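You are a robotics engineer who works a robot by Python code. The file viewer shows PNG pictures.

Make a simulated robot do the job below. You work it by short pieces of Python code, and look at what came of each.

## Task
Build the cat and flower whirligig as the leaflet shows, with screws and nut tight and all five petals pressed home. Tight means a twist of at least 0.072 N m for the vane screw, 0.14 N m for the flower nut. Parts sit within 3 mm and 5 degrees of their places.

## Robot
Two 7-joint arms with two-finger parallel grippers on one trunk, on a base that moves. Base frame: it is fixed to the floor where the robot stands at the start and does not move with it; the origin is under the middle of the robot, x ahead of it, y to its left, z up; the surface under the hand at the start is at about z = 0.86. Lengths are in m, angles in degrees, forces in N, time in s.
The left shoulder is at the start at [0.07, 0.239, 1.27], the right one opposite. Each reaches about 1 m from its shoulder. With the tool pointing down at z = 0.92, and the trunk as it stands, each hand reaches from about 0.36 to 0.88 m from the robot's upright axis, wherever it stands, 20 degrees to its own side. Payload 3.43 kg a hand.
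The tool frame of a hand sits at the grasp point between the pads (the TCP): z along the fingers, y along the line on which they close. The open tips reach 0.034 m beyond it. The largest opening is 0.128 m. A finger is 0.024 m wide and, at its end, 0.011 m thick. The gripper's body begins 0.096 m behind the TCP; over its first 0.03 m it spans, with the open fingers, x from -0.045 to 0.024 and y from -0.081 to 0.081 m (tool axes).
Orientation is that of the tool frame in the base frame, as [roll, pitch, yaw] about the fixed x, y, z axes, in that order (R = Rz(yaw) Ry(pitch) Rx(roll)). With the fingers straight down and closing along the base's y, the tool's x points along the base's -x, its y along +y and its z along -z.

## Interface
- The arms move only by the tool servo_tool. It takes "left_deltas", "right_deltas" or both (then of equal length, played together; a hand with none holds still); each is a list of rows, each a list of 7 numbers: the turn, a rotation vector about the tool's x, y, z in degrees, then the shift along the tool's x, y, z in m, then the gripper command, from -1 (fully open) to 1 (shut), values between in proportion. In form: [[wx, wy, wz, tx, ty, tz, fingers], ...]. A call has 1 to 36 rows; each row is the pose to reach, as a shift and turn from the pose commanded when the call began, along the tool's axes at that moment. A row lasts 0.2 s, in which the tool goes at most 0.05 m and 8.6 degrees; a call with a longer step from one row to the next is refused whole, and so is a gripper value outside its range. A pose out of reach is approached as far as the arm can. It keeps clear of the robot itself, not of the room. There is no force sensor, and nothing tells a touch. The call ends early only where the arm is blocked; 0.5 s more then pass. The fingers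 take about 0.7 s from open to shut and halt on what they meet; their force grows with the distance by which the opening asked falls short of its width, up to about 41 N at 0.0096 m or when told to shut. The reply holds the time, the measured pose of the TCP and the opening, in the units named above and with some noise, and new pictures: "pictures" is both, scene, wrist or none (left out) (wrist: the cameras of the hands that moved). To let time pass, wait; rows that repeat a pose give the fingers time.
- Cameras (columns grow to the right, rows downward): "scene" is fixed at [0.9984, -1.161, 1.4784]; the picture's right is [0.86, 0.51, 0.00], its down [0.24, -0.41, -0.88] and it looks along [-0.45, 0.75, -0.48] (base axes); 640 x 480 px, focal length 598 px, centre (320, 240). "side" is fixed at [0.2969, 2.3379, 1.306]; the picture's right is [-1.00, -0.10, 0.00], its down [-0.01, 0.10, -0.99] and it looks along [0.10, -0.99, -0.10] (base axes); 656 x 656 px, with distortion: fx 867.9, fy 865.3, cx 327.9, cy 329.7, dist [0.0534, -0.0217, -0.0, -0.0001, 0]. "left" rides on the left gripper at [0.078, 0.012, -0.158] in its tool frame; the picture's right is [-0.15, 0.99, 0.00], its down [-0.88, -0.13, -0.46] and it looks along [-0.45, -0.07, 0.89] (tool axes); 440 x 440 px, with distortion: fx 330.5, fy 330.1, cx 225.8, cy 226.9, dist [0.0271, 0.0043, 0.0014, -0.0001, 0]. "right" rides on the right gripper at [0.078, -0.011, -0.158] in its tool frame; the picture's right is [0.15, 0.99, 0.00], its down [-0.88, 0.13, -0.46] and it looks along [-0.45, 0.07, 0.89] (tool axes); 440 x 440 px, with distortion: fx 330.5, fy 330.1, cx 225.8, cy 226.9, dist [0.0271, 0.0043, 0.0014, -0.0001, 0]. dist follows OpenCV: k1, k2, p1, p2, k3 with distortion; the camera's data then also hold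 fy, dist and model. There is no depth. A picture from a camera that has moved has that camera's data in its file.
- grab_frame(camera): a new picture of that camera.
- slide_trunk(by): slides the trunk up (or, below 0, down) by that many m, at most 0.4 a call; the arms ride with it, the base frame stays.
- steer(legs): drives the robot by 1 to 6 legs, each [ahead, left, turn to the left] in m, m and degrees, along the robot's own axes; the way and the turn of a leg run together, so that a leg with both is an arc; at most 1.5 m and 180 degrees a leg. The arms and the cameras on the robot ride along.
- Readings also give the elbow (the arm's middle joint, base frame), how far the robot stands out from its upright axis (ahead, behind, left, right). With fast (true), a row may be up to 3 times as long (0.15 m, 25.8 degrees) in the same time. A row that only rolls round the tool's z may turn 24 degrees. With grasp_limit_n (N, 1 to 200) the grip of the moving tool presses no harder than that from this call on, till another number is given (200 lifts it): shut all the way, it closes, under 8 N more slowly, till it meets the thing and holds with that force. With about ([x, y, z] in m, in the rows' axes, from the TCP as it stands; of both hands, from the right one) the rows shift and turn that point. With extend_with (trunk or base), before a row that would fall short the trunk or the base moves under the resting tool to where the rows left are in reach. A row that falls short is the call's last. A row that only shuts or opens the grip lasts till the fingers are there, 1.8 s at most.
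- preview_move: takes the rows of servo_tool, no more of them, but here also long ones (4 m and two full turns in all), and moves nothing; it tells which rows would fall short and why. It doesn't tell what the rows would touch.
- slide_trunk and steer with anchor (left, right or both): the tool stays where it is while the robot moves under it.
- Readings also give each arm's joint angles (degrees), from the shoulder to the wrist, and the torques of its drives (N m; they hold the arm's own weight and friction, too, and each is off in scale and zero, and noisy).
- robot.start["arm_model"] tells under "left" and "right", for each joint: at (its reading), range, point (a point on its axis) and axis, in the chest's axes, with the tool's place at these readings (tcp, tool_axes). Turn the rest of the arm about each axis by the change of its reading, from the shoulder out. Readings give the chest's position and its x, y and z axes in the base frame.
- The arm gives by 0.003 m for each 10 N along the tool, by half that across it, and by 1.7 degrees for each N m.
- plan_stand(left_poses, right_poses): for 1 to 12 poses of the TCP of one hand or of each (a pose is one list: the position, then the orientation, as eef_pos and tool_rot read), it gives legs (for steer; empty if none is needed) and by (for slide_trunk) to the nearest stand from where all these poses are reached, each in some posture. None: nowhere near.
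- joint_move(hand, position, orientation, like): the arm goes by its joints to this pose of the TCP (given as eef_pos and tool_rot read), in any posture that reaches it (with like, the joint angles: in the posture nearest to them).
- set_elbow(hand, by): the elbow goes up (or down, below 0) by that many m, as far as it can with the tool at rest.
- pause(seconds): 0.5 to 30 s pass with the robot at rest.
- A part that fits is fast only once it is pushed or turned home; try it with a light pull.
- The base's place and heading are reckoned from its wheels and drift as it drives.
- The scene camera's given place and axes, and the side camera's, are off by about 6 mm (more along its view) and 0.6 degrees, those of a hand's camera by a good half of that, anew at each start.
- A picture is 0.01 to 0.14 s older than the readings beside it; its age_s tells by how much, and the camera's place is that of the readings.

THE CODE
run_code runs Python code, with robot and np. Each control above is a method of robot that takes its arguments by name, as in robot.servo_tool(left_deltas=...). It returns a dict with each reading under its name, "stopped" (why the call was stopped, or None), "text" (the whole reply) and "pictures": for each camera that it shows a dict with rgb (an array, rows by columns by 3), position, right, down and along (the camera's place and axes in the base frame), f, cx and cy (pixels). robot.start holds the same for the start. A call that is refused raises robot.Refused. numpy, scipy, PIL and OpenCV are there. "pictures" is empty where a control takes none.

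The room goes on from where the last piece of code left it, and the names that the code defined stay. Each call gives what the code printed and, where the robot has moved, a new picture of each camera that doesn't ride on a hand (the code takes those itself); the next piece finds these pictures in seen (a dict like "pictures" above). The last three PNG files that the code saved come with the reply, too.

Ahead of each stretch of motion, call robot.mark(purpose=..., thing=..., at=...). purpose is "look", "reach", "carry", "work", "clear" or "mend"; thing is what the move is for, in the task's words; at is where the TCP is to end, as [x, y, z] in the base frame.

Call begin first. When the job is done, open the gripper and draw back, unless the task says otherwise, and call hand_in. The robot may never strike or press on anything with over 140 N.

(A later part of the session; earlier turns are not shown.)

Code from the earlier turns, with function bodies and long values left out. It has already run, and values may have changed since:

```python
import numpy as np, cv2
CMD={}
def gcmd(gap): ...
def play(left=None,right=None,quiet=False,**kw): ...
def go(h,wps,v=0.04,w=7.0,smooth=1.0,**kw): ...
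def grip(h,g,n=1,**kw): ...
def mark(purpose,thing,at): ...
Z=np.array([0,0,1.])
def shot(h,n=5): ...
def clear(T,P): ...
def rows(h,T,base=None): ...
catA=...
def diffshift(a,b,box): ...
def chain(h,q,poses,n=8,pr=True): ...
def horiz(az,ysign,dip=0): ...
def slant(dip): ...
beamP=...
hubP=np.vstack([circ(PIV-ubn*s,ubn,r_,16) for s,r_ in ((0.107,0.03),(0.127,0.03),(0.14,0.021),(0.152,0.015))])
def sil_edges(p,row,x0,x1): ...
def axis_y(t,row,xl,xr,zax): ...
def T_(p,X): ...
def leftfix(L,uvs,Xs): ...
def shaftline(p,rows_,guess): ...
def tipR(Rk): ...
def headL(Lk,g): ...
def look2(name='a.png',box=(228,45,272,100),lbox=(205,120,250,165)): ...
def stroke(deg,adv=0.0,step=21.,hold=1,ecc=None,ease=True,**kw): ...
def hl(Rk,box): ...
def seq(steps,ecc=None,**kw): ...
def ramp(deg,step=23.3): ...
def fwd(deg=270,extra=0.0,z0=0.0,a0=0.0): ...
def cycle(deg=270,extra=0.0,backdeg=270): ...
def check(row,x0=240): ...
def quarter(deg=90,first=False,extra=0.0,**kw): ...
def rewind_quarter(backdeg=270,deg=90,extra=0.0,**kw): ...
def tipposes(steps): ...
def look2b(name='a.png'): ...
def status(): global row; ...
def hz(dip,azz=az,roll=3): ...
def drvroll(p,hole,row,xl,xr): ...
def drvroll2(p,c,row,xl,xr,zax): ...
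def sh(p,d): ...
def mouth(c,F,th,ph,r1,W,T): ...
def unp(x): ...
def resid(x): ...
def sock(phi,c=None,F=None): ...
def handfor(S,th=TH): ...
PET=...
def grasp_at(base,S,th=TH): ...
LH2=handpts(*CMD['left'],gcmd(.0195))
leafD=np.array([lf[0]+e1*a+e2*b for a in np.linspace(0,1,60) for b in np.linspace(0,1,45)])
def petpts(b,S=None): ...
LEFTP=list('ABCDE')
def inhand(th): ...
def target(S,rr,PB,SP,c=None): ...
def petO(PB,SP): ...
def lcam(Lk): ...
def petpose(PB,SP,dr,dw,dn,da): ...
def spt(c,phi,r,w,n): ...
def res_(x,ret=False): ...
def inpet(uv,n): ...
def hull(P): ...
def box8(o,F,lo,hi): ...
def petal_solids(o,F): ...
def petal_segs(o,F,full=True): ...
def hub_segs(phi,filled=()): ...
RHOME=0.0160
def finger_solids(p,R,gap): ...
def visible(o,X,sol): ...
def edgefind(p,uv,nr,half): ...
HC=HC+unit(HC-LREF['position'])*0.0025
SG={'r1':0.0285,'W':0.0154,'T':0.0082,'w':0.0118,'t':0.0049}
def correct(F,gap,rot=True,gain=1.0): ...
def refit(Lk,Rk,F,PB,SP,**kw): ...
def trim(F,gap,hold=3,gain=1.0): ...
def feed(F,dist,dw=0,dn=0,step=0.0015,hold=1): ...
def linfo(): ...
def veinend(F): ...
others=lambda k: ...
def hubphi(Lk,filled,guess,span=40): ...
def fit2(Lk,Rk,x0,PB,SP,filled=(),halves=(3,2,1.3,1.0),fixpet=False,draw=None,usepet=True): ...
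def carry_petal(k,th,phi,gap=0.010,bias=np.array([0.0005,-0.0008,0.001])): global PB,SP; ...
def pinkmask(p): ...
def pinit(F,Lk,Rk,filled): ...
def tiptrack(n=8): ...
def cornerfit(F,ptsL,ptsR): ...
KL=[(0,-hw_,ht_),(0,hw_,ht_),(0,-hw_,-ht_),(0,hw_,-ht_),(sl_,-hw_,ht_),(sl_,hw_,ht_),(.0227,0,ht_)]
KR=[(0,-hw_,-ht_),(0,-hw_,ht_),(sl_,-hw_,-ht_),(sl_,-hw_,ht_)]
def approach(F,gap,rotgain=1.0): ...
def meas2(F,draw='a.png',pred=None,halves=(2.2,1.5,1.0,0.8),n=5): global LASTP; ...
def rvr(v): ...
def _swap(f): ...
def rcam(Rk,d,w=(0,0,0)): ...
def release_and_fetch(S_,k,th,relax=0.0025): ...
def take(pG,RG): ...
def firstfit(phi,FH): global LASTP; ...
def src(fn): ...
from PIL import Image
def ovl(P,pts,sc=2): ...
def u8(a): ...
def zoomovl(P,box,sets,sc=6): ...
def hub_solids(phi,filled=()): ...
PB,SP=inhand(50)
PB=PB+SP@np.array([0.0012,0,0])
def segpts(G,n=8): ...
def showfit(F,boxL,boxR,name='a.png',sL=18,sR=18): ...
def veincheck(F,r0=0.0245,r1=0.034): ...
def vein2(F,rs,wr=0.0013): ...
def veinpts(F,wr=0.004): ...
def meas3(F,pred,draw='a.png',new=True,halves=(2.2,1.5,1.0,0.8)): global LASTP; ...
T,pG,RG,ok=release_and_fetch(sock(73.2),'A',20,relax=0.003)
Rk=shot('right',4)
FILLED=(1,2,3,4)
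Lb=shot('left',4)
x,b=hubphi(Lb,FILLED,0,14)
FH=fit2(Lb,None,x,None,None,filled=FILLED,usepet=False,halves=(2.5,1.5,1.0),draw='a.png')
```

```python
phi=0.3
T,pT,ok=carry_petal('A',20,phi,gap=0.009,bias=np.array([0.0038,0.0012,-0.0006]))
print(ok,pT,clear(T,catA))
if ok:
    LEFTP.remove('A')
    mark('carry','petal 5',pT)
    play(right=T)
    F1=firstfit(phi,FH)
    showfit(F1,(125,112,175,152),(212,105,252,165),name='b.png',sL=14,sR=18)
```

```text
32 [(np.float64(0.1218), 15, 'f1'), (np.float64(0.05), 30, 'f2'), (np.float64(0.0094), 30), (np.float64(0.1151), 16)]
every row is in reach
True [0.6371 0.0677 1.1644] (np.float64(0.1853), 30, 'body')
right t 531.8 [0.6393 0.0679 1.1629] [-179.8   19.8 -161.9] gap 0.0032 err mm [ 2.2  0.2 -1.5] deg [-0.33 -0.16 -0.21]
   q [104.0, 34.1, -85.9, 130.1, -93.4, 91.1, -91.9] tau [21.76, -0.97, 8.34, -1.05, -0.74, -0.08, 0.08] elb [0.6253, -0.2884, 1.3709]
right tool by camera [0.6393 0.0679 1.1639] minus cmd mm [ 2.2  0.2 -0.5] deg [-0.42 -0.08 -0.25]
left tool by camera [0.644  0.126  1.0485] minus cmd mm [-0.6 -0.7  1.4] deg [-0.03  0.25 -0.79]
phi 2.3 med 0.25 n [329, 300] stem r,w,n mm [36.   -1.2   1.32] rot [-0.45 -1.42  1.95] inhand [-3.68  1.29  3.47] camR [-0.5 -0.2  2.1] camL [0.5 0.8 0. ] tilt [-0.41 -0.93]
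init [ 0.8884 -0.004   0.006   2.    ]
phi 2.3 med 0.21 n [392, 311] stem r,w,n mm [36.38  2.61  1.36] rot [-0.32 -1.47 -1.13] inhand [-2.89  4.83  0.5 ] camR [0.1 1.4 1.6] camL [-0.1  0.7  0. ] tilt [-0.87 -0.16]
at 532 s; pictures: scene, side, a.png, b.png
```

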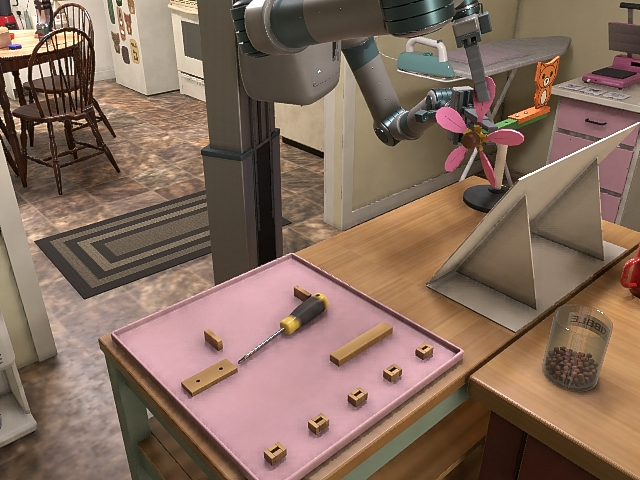

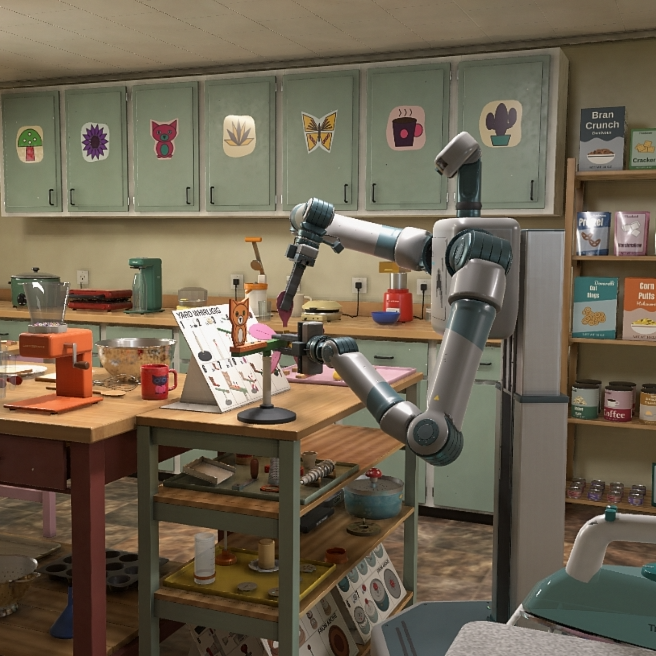

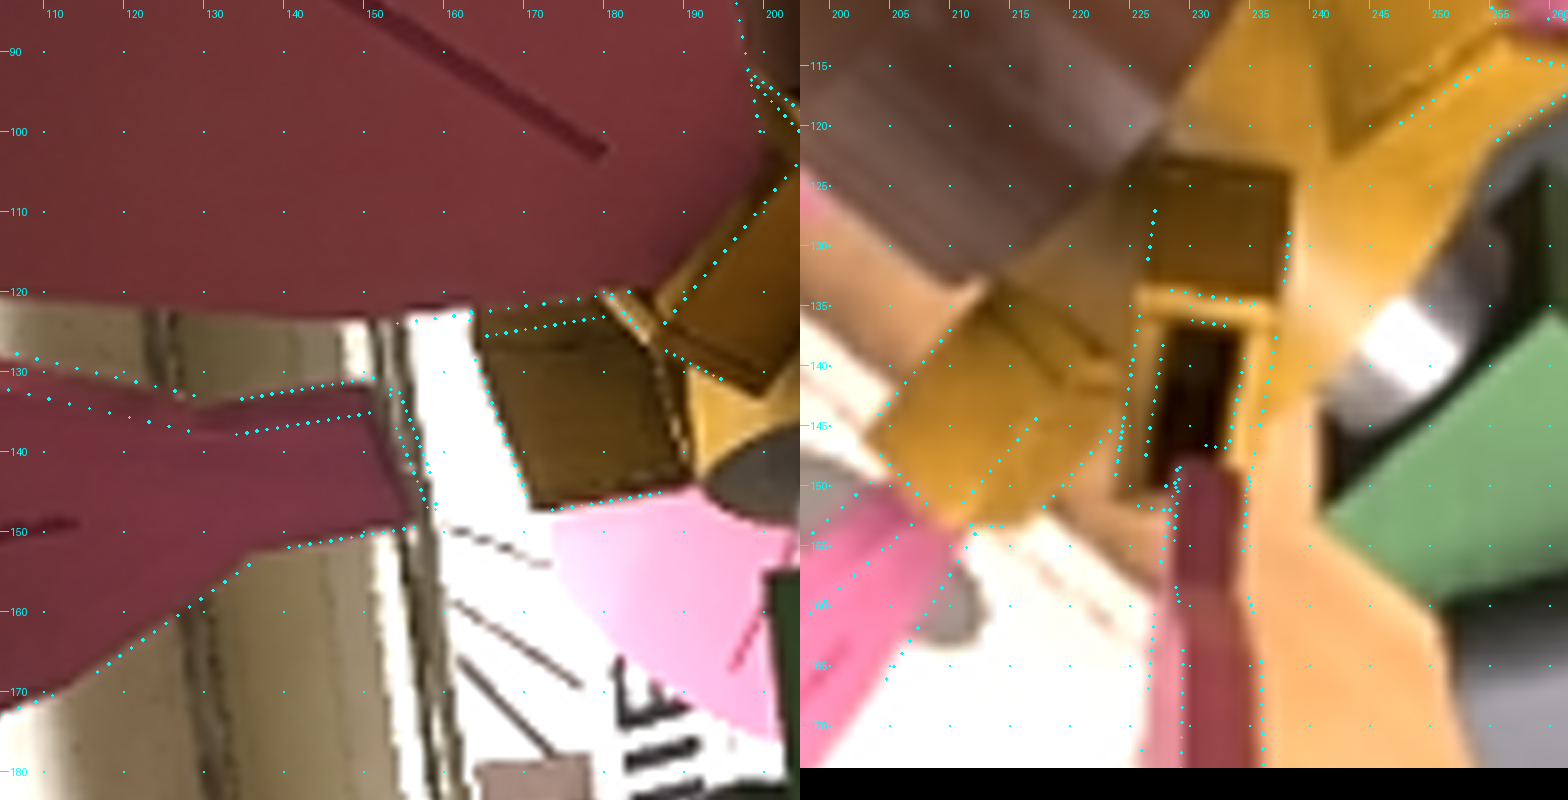

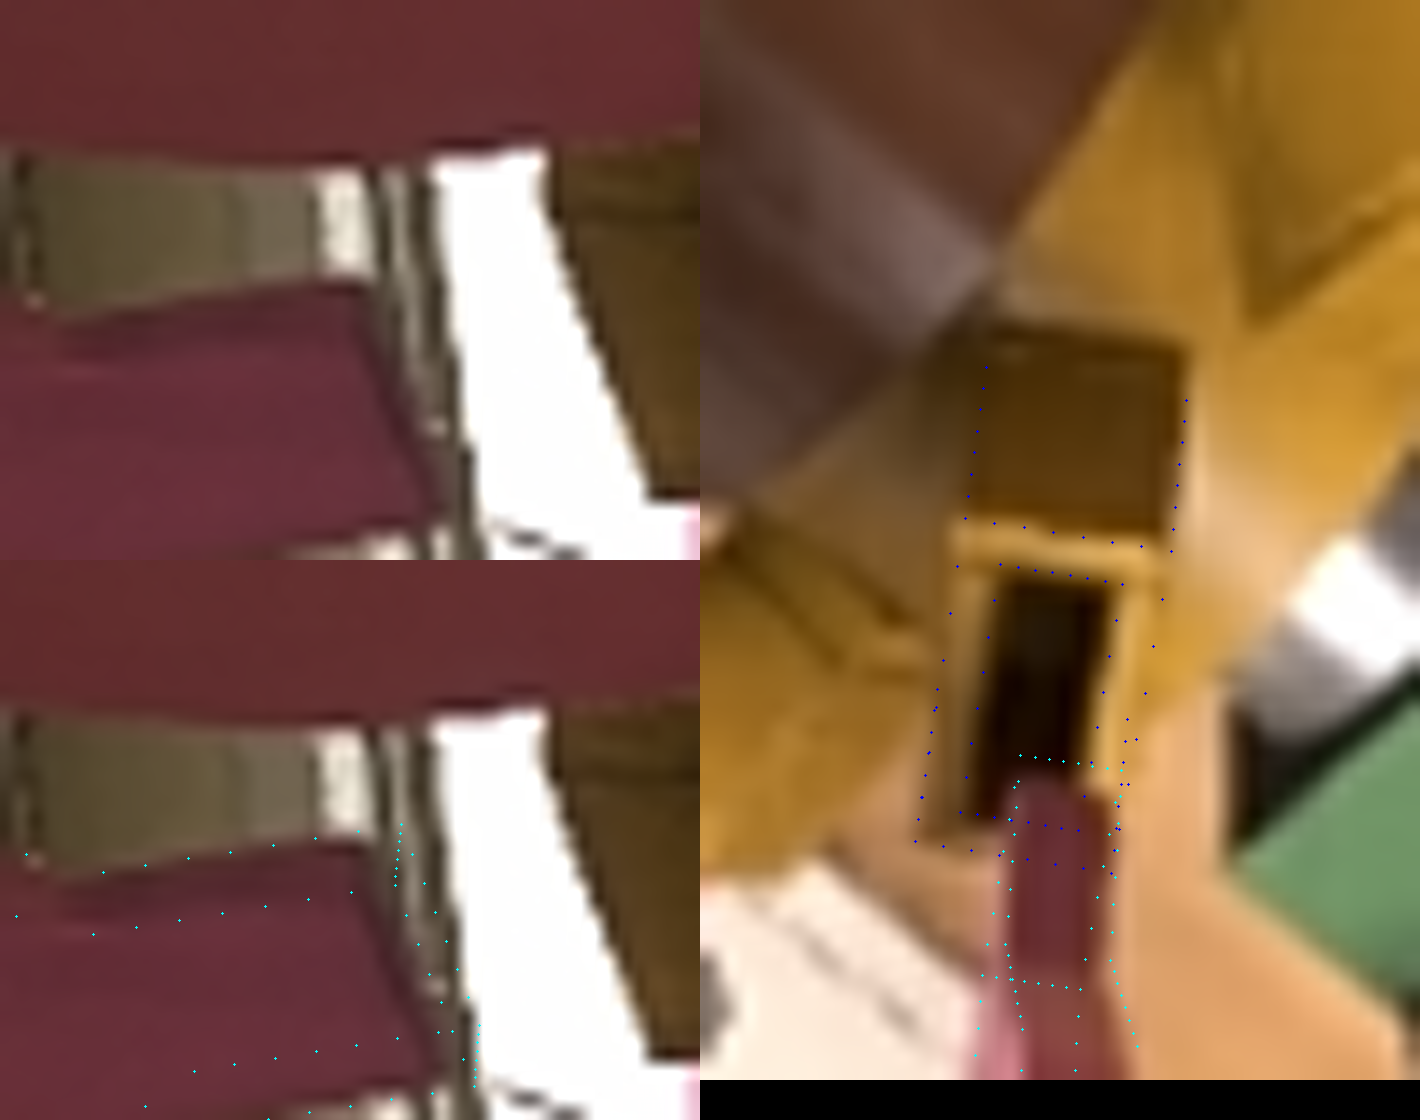

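```python
x=cornerfit(F1,list(zip(KL,[(149.6,135.4),(154.7,149.7),(150.0,131.9),(155.1,146.3),(129.2,138.1),(135.7,153.0),(114.3,149.0)])),list(zip(KR[:2],[(229.0,147.6),(234.5,148.4)])))
F1=fit2(*LASTP,x,PB,SP,filled=FILLED,halves=(1.0,0.8),fixpet=True,draw='a.png')
showfit(F1,(120,120,170,160),(212,115,252,175),name='b.png',sL=14,sR=18)
```

```text
[-1.07  5.02  0.17] [ 0.1  0.1  0.7  0.1  0.2 -0.8  0.7 -0.8 -1.   0.8 -0.9 -0.   0.5 -0.3  0.2  0.5  0.3  0.6 -0.3]
off [38.2   2.74  1.4 ]
phi 2.3 med 0.18 n [374, 294] stem r,w,n mm [37.87  2.81  1.35] rot [-0.1  -1.19 -1.49] inhand [-1.08  5.    0.17] camR [0.2 0.8 1.3] camL [-0.2  0.8  0. ] tilt [-0.93 -0.22]
at 532 s; pictures: a.png, b.png
```

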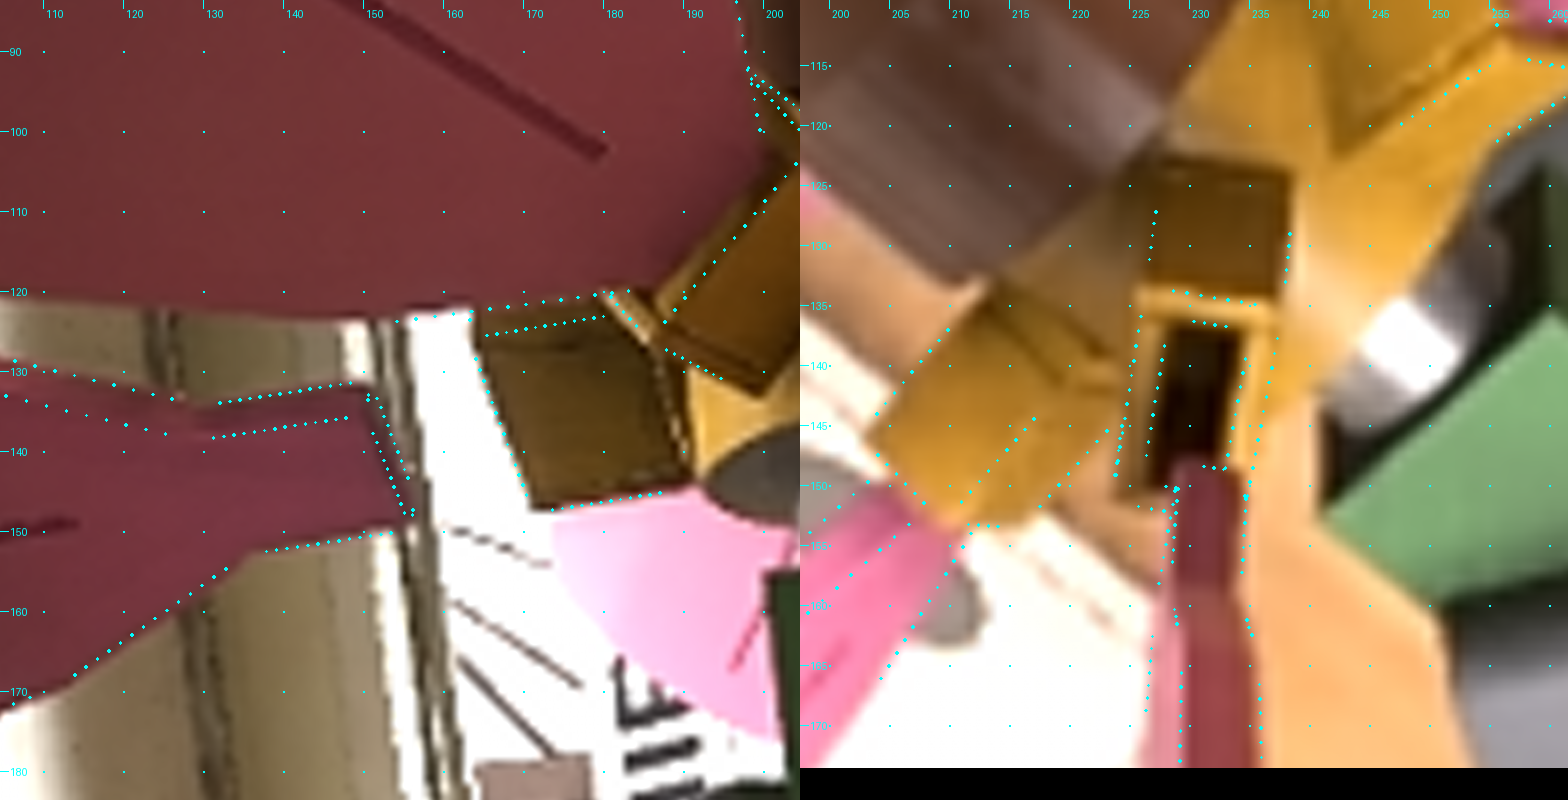

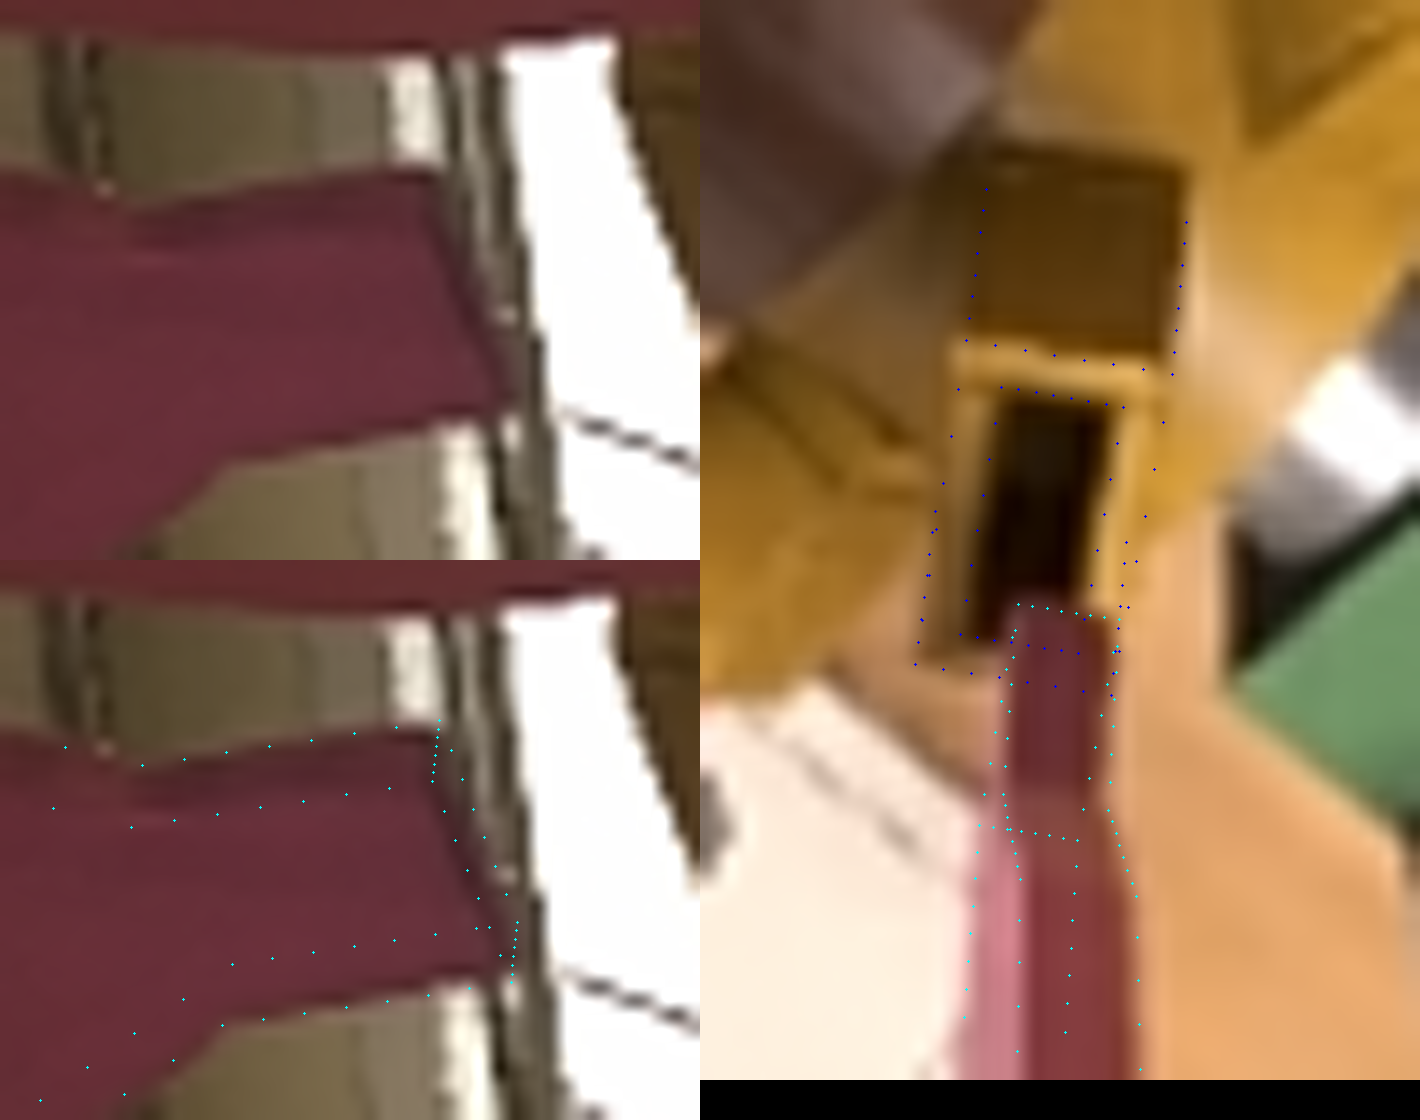

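```python
def atphi(F,ph):
    G=dict(F); G['S']=sock(ph); G['off']=G['S'].T@(F['pw']-HC); return G
G=atphi(F1,0.6); print(G['off']*1e3)
d=approach(G,0.002,0.7)
F2=meas2(F1,pred=(0.0305,0,0))
print(atphi(F2,0.6)['off']*1e3)
```

```text
[37.8115  3.733   0.7138]
right t 533.4 [0.6367 0.0667 1.1569] [ 179.7   19.6 -161.6] gap 0.0032 err mm [ 2.8  1.  -0.3] deg [-0.08  0.07  0.19]
   q [103.2, 34.6, -86.0, 130.9, -94.0, 90.6, -92.0] tau [21.93, -0.8, 9.05, -0.92, -0.67, -0.09, 0.09] elb [0.6264, -0.291, 1.3633]
right tool by camera [0.6356 0.0666 1.1562] minus cmd mm [ 1.7  1.  -0.9] deg [-0.17  0.15  0.19]
left tool by camera [0.644  0.126  1.0485] minus cmd mm [-0.6 -0.7  1.4] deg [-0.03  0.26 -0.78]
phi -0.8 med 0.18 n [366, 258] stem r,w,n mm [30.65  1.28  0.4 ] rot [0.29 1.02 1.31] inhand [-1.09  4.97  0.17] camR [1.4 0.3 1.9] camL [-0.1  0.7  0. ] tilt [-0.81 -0.42]
[30.6639  0.6648  0.8209]
at 534 s; pictures: scene, side, a.png
```

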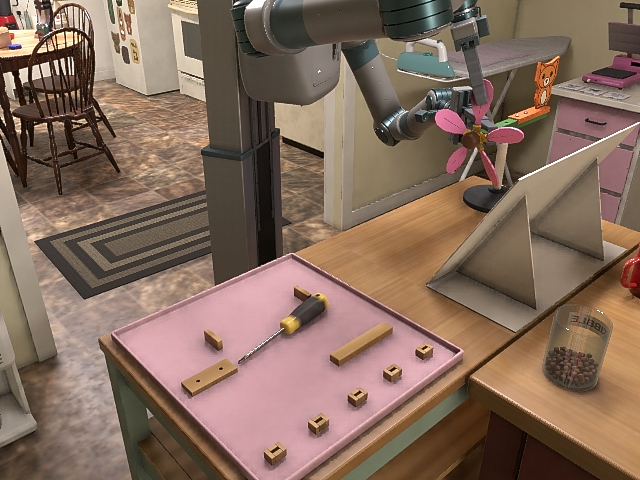

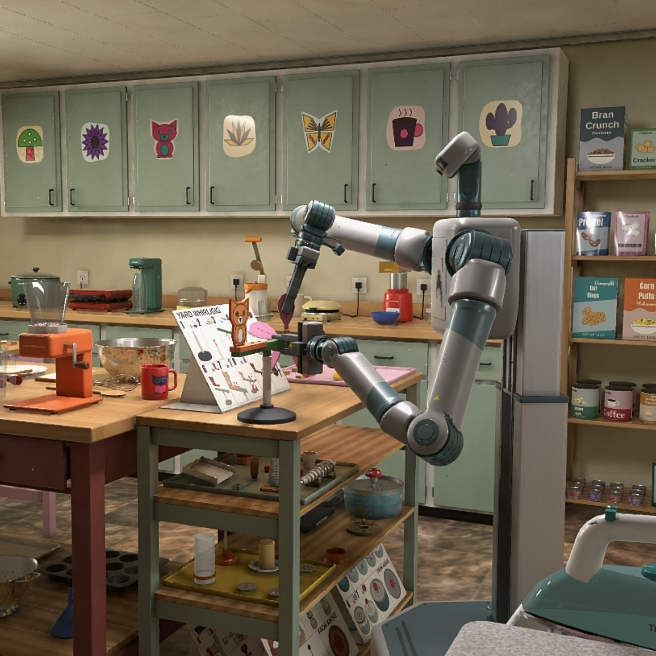

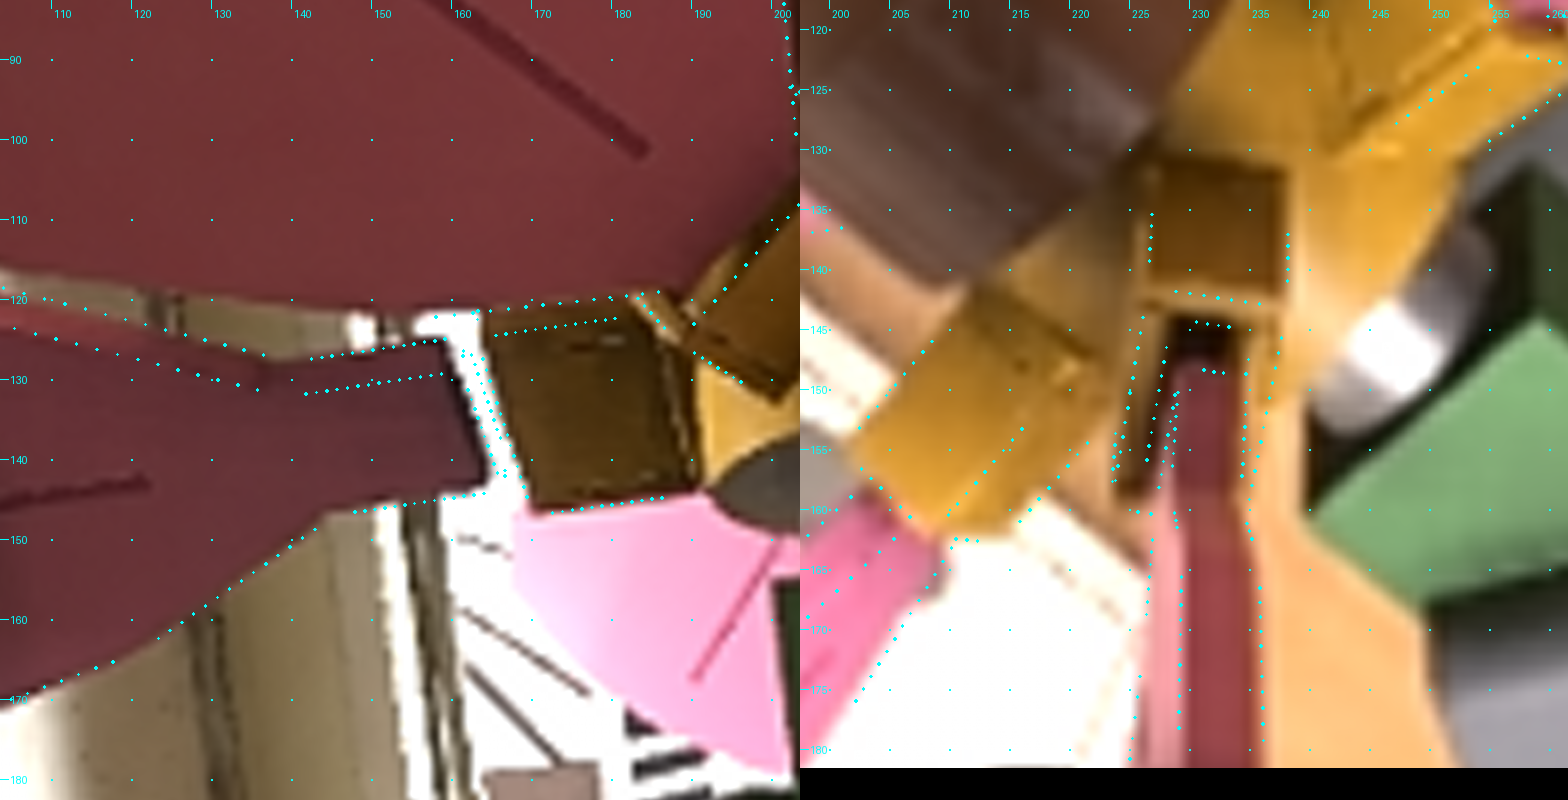

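```python
feed(atphi(F2,0.6),0.0008,dw=-0.0007,dn=-0.0007,step=0.001,hold=2)
F3=meas2(F2,pred=(0.0298,0,0))
print(atphi(F3,0.6)['off']*1e3)
```

```text
right t 534.4 [0.6362 0.0666 1.1557] [ 179.7   19.6 -161.7] gap 0.0032 err mm [ 2.8  1.8 -0.7] deg [-0.08  0.07  0.09]
   q [103.1, 34.8, -86.1, 131.2, -94.1, 90.5, -91.8] tau [21.69, -0.77, 8.19, -1.76, -0.66, -0.06, 0.1] elb [0.6227, -0.292, 1.3621]
right tool by camera [0.6367 0.0655 1.1564] minus cmd mm [3.3 0.8 0.1] deg [-0.11  0.08  0.23]
left tool by camera [0.644  0.126  1.0485] minus cmd mm [-0.6 -0.8  1.4] deg [-0.03  0.26 -0.78]
phi -0.7 med 0.19 n [357, 308] stem r,w,n mm [29.47 -0.03 -0.18] rot [0.25 1.03 1.11] inhand [-1.11  4.94  0.17] camR [-0.8  0.3  0.5] camL [0.1 0.6 0.1] tilt [-0.78 -0.42]
[29.4665 -0.5765  0.1956]
at 535 s; pictures: scene, side, a.png
```

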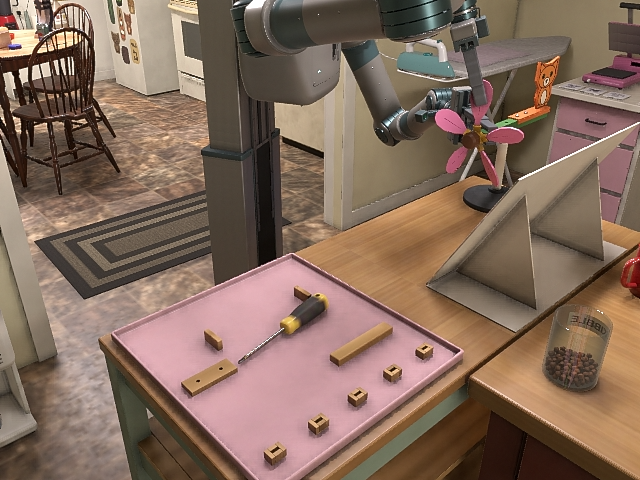

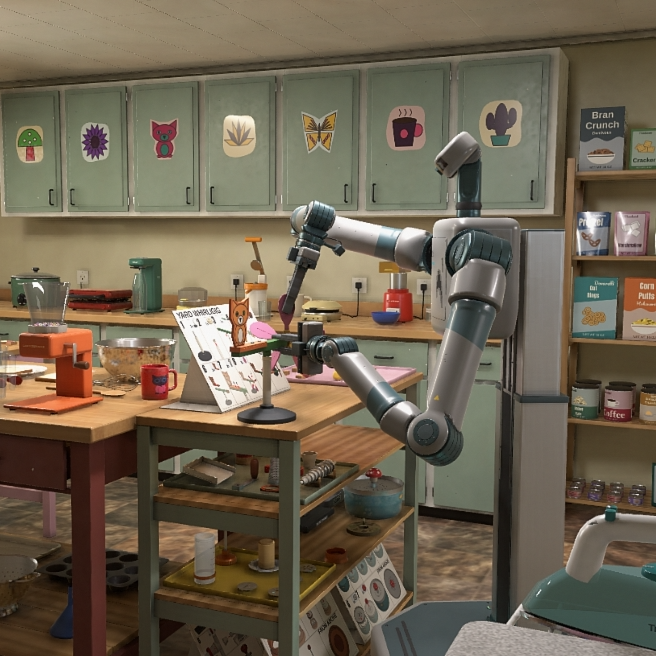

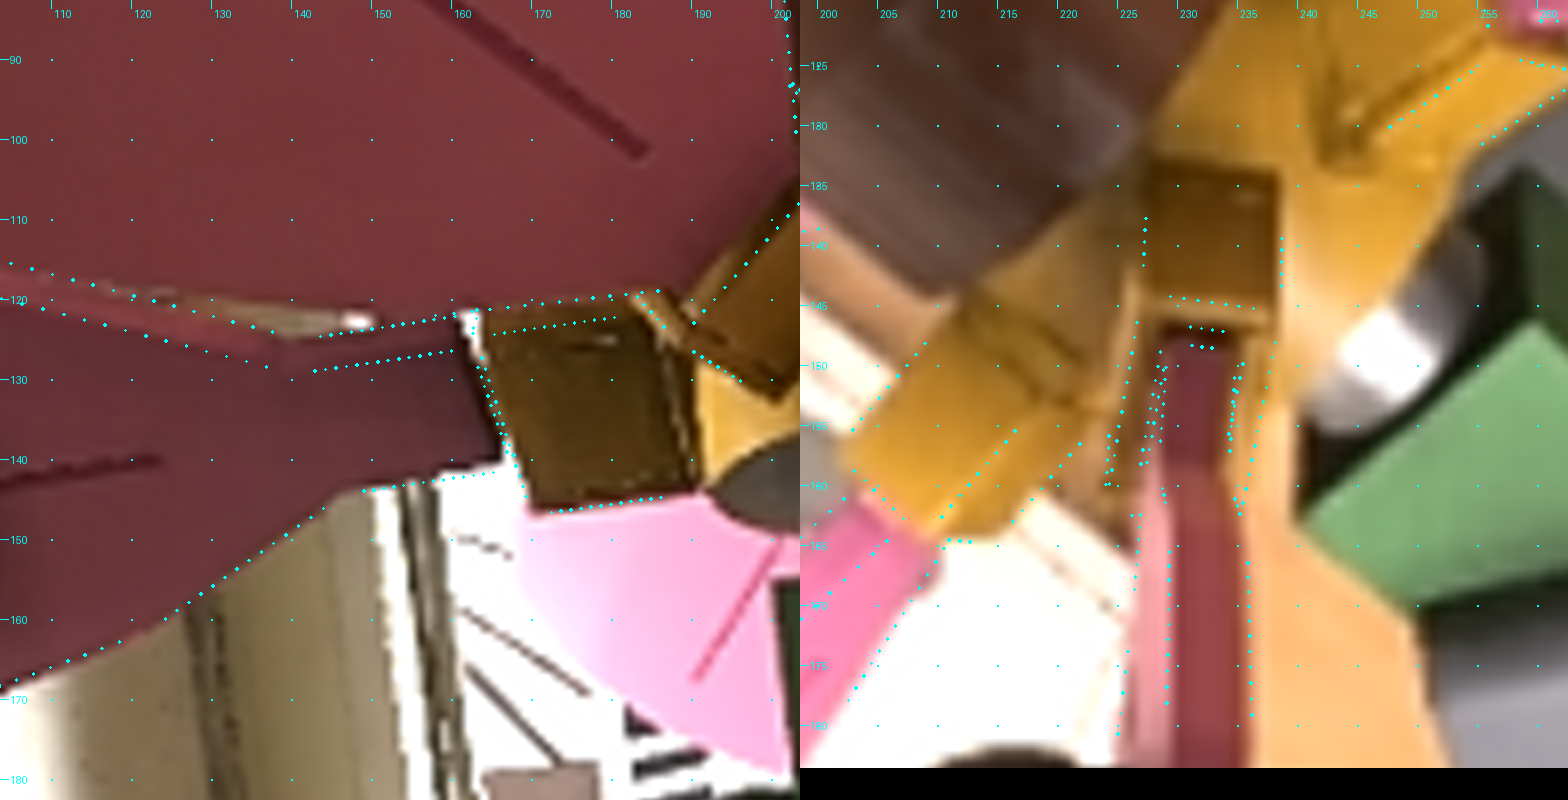

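```python
mark('work','petal 5',CMD['right'][0])
p,R=CMD['right']; S_=sock(0.2)
T=[(p+S_@np.array([-d_,0.00025,0.0001]),R,1) for d_ in (0.0002,0.0005,0.0010,0.0018,0.0028,0.0036,0.0036)]
play(right=T)
F4=meas2(F3,pred=(0.0262,0,0))
linfo()
```

```text
right t 536.3 [0.6357 0.0661 1.1522] [ 179.7   19.6 -161.7] gap 0.0032 err mm [ 2.1  1.1 -0.6] deg [-0.08  0.07  0.09]
   q [102.8, 34.8, -86.3, 131.5, -94.6, 90.4, -91.6] tau [21.48, -1.34, 8.69, -0.89, -0.72, 0.01, 0.08] elb [0.6247, -0.2914, 1.3594]
right tool by camera [0.6359 0.0654 1.1526] minus cmd mm [ 2.3  0.5 -0.2] deg [-0.13  0.09  0.05]
left tool by camera [0.644  0.126  1.0485] minus cmd mm [-0.6 -0.8  1.4] deg [-0.02  0.26 -0.78]
phi -1.3 med 0.18 n [337, 284] stem r,w,n mm [25.87  0.03  0.13] rot [0.13 1.33 1.34] inhand [-1.13  4.91  0.17] camR [-0.6  0.8  0.7] camL [ 0.6  0.2 -0.1] tilt [-0.69 -0.4 ]
   left [16.48, 1.24, 4.96, 6.86, 0.55, -0.74, 0.45] [0.6449, 0.1275, 1.0485] [-90.1, -0.1, -135.7]
at 536 s; pictures: scene, side, a.png
```

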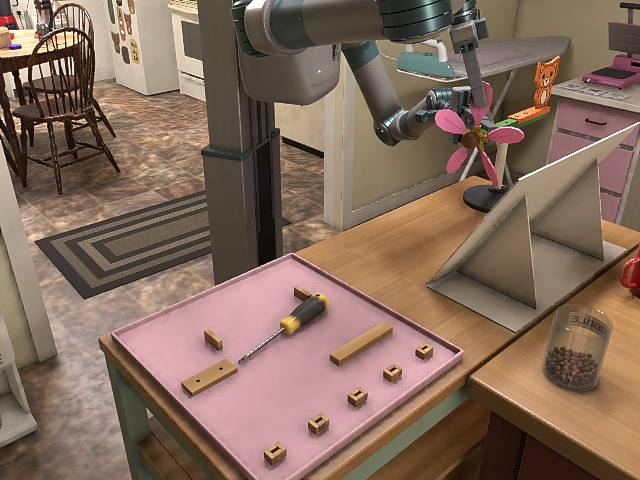

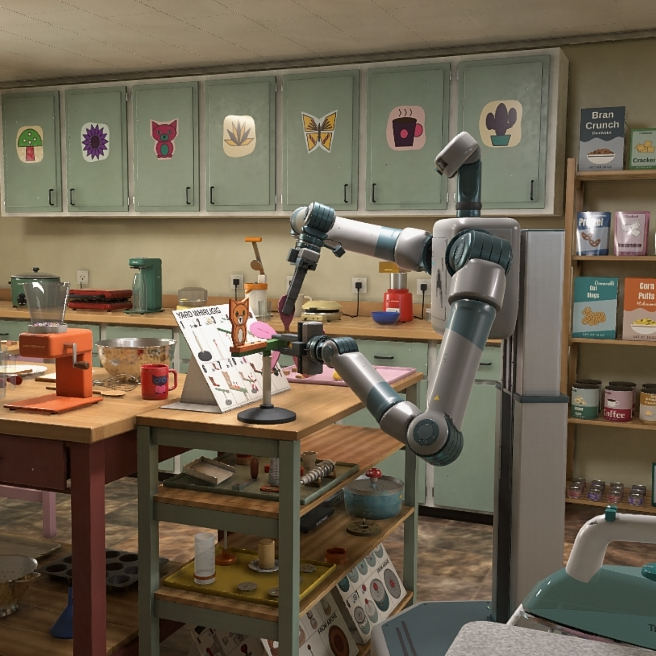

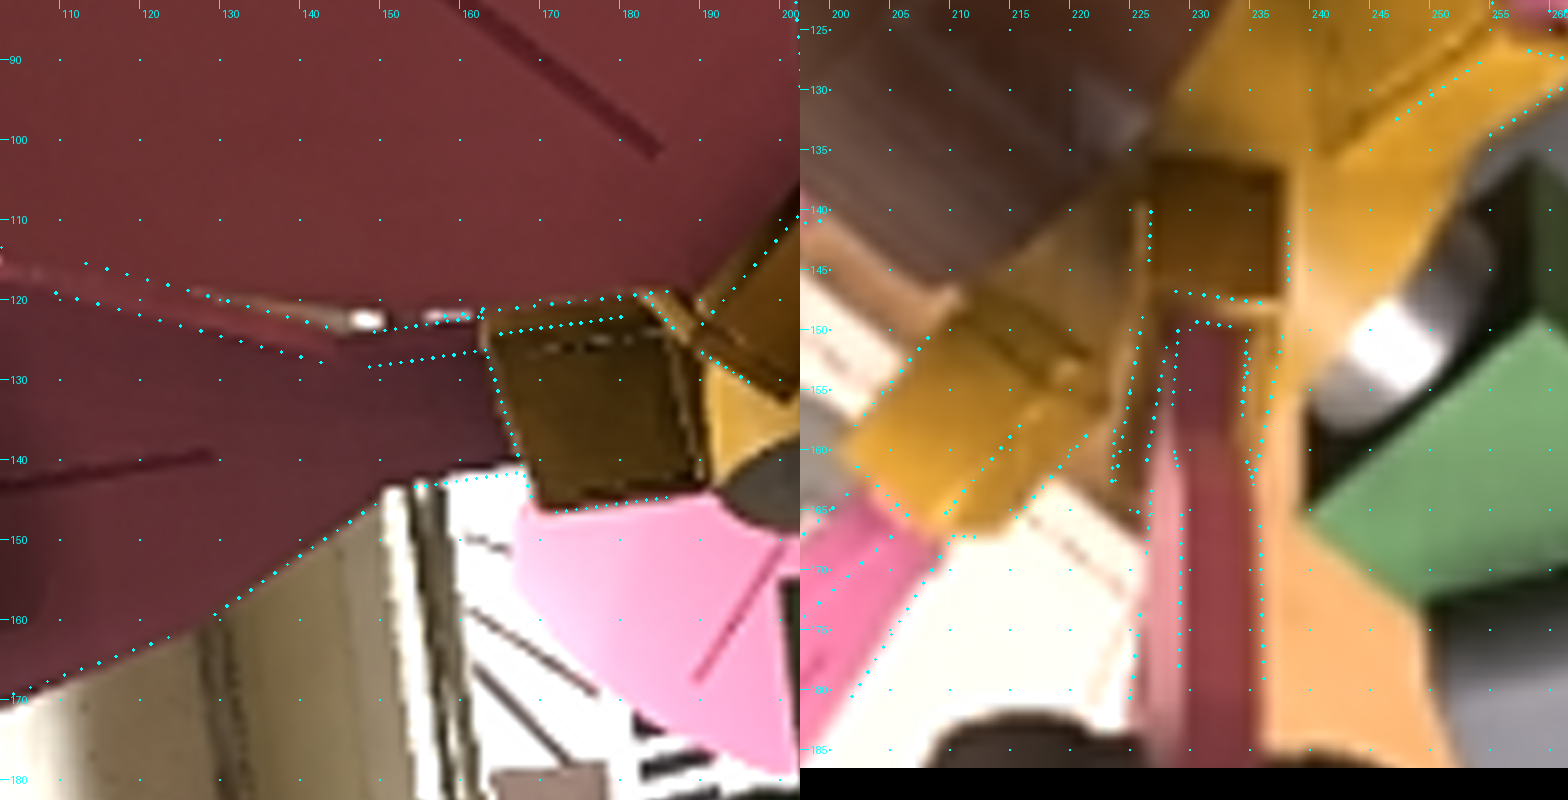

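```python
feed(atphi(F4,-0.5),0.0074,dw=0.0002)
F5=meas2(F4,pred=(0.0185,0,0))
linfo()
```

```text
right t 537.6 [0.6357 0.0666 1.1434] [ 179.7   19.6 -161.7] gap 0.0032 err mm [ 1.8  1.6 -2. ] deg [-0.08  0.07  0.09]
   q [101.9, 34.8, -86.8, 131.7, -95.7, 90.2, -91.5] tau [21.33, -1.15, 8.45, -1.0, -0.64, -0.11, 0.1] elb [0.6291, -0.2913, 1.356]
right tool by camera [0.6376 0.0654 1.1451] minus cmd mm [ 3.7  0.4 -0.3] deg [-0.19  0.08  0.24]
left tool by camera [0.644  0.126  1.0485] minus cmd mm [-0.6 -0.8  1.4] deg [-0.03  0.25 -0.78]
phi -0.0 med 0.16 n [302, 275] stem r,w,n mm [18.48  0.2  -0.06] rot [0.22 0.37 0.32] inhand [-1.13  4.91  0.17] camR [-1.5  1.3  0.9] camL [ 0.9  0.2 -0. ] tilt [-0.61 -0.17]
   left [15.96, 0.36, 5.12, 6.78, 0.46, -0.84, 0.42] [0.6449, 0.1275, 1.0485] [-90.1, -0.1, -135.7]
at 538 s; pictures: scene, side, a.png
```

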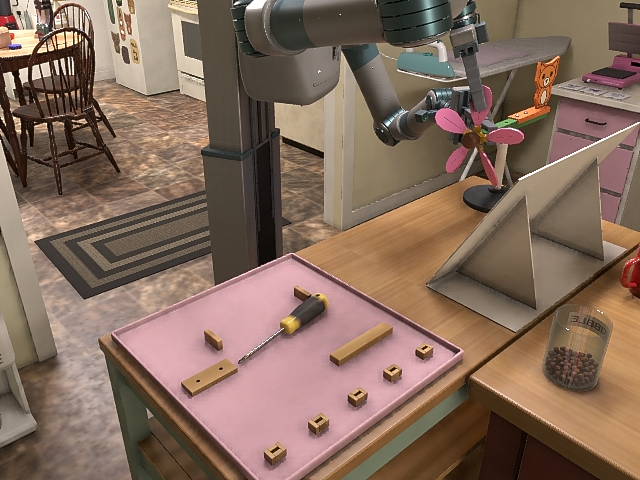

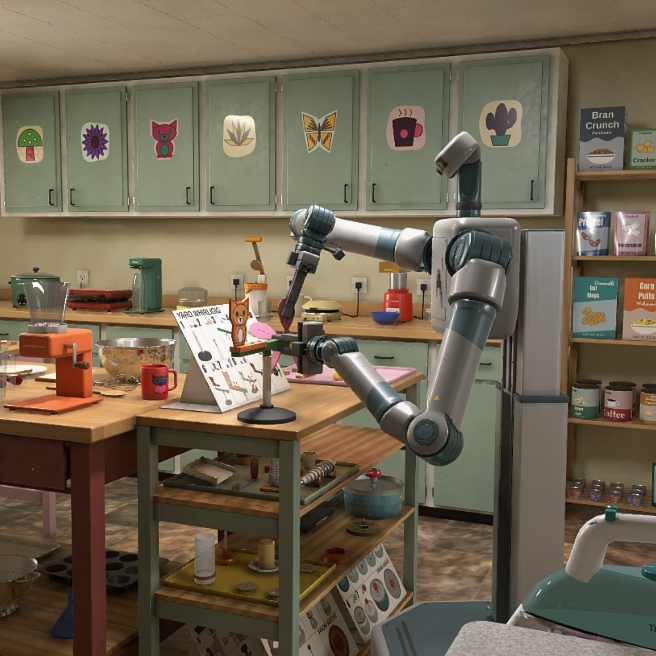

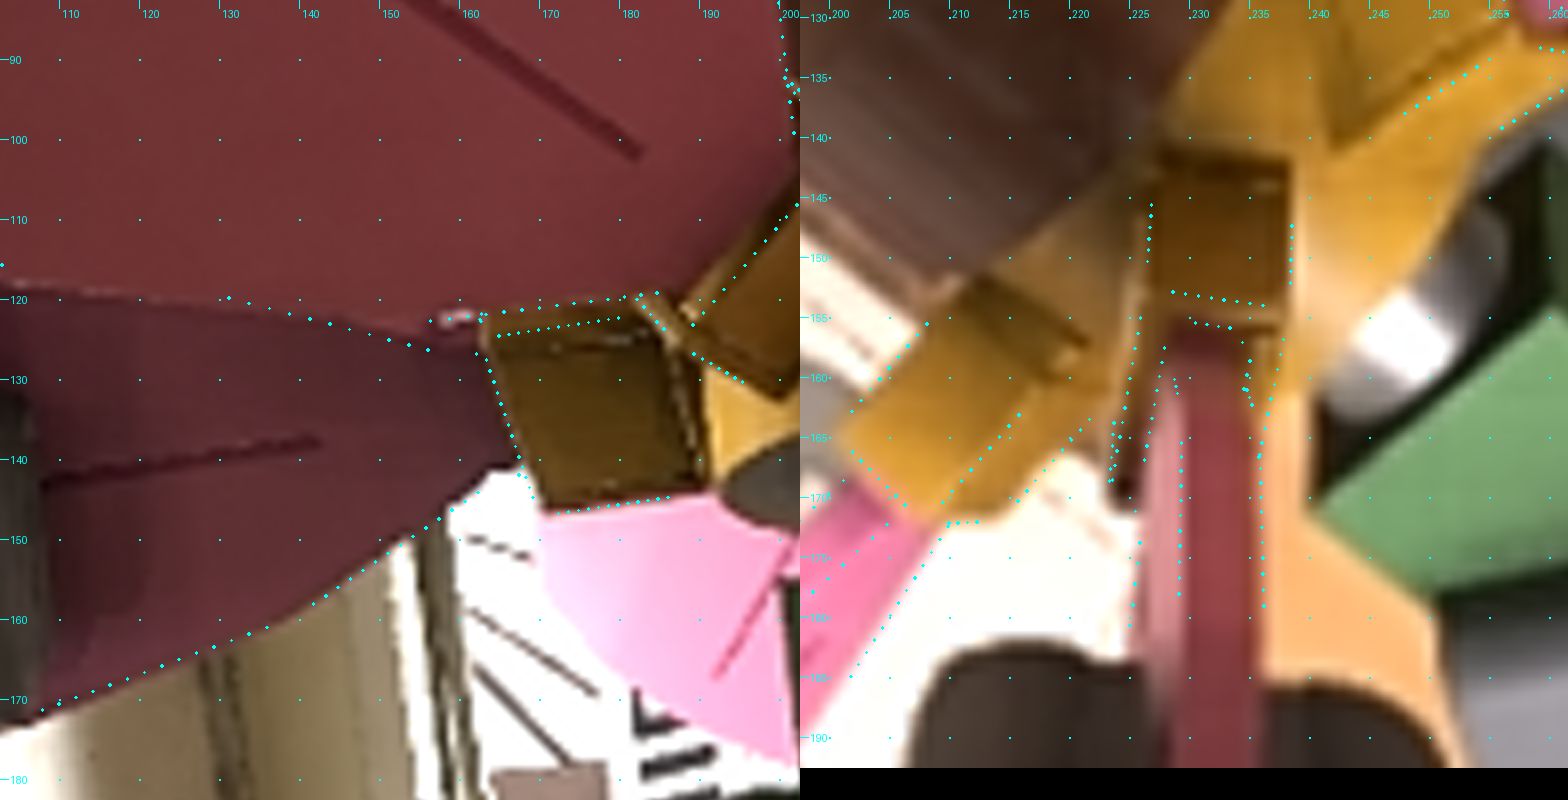

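```python
P_pre=LASTP
feed(F5,0.0085,step=0.0014,hold=2)
F6=meas2(F5,pred=(0.0163,0,0))
P_press=LASTP
linfo()
```

```text
right t 539.5 [0.6354 0.0645 1.1394] [ 179.7   19.9 -161.6] gap 0.0032 err mm [ 1.5 -0.5  2.5] deg [ 0.01 -0.22  0.19]
   q [101.4, 34.8, -87.0, 132.1, -96.8, 90.0, -91.1] tau [17.16, -1.9, 5.82, -0.41, 0.19, -0.18, -0.04] elb [0.6272, -0.2917, 1.3505]
right tool by camera [0.6367 0.065  1.1406] minus cmd mm [ 2.8 -0.   3.8] deg [-0.02 -0.27  0.2 ]
left tool by camera [0.6448 0.1269 1.0473] minus cmd mm [0.1 0.1 0.2] deg [ 0.95  0.22 -0.75]
phi 0.5 med 0.18 n [293, 266] stem r,w,n mm [16.25  0.48  0.24] rot [ 0.16  0.4  -0.82] inhand [-1.13  4.9   0.17] camR [-0.5  2.9  3.1] camL [1.  0.2 0. ] tilt [-0.61  0.81]
   left [16.67, -0.32, 5.69, 7.94, 0.81, -1.45, 0.88] [0.6451, 0.1258, 1.0468] [-90.7, 0.7, -135.8]
at 540 s; pictures: scene, side, a.png
```

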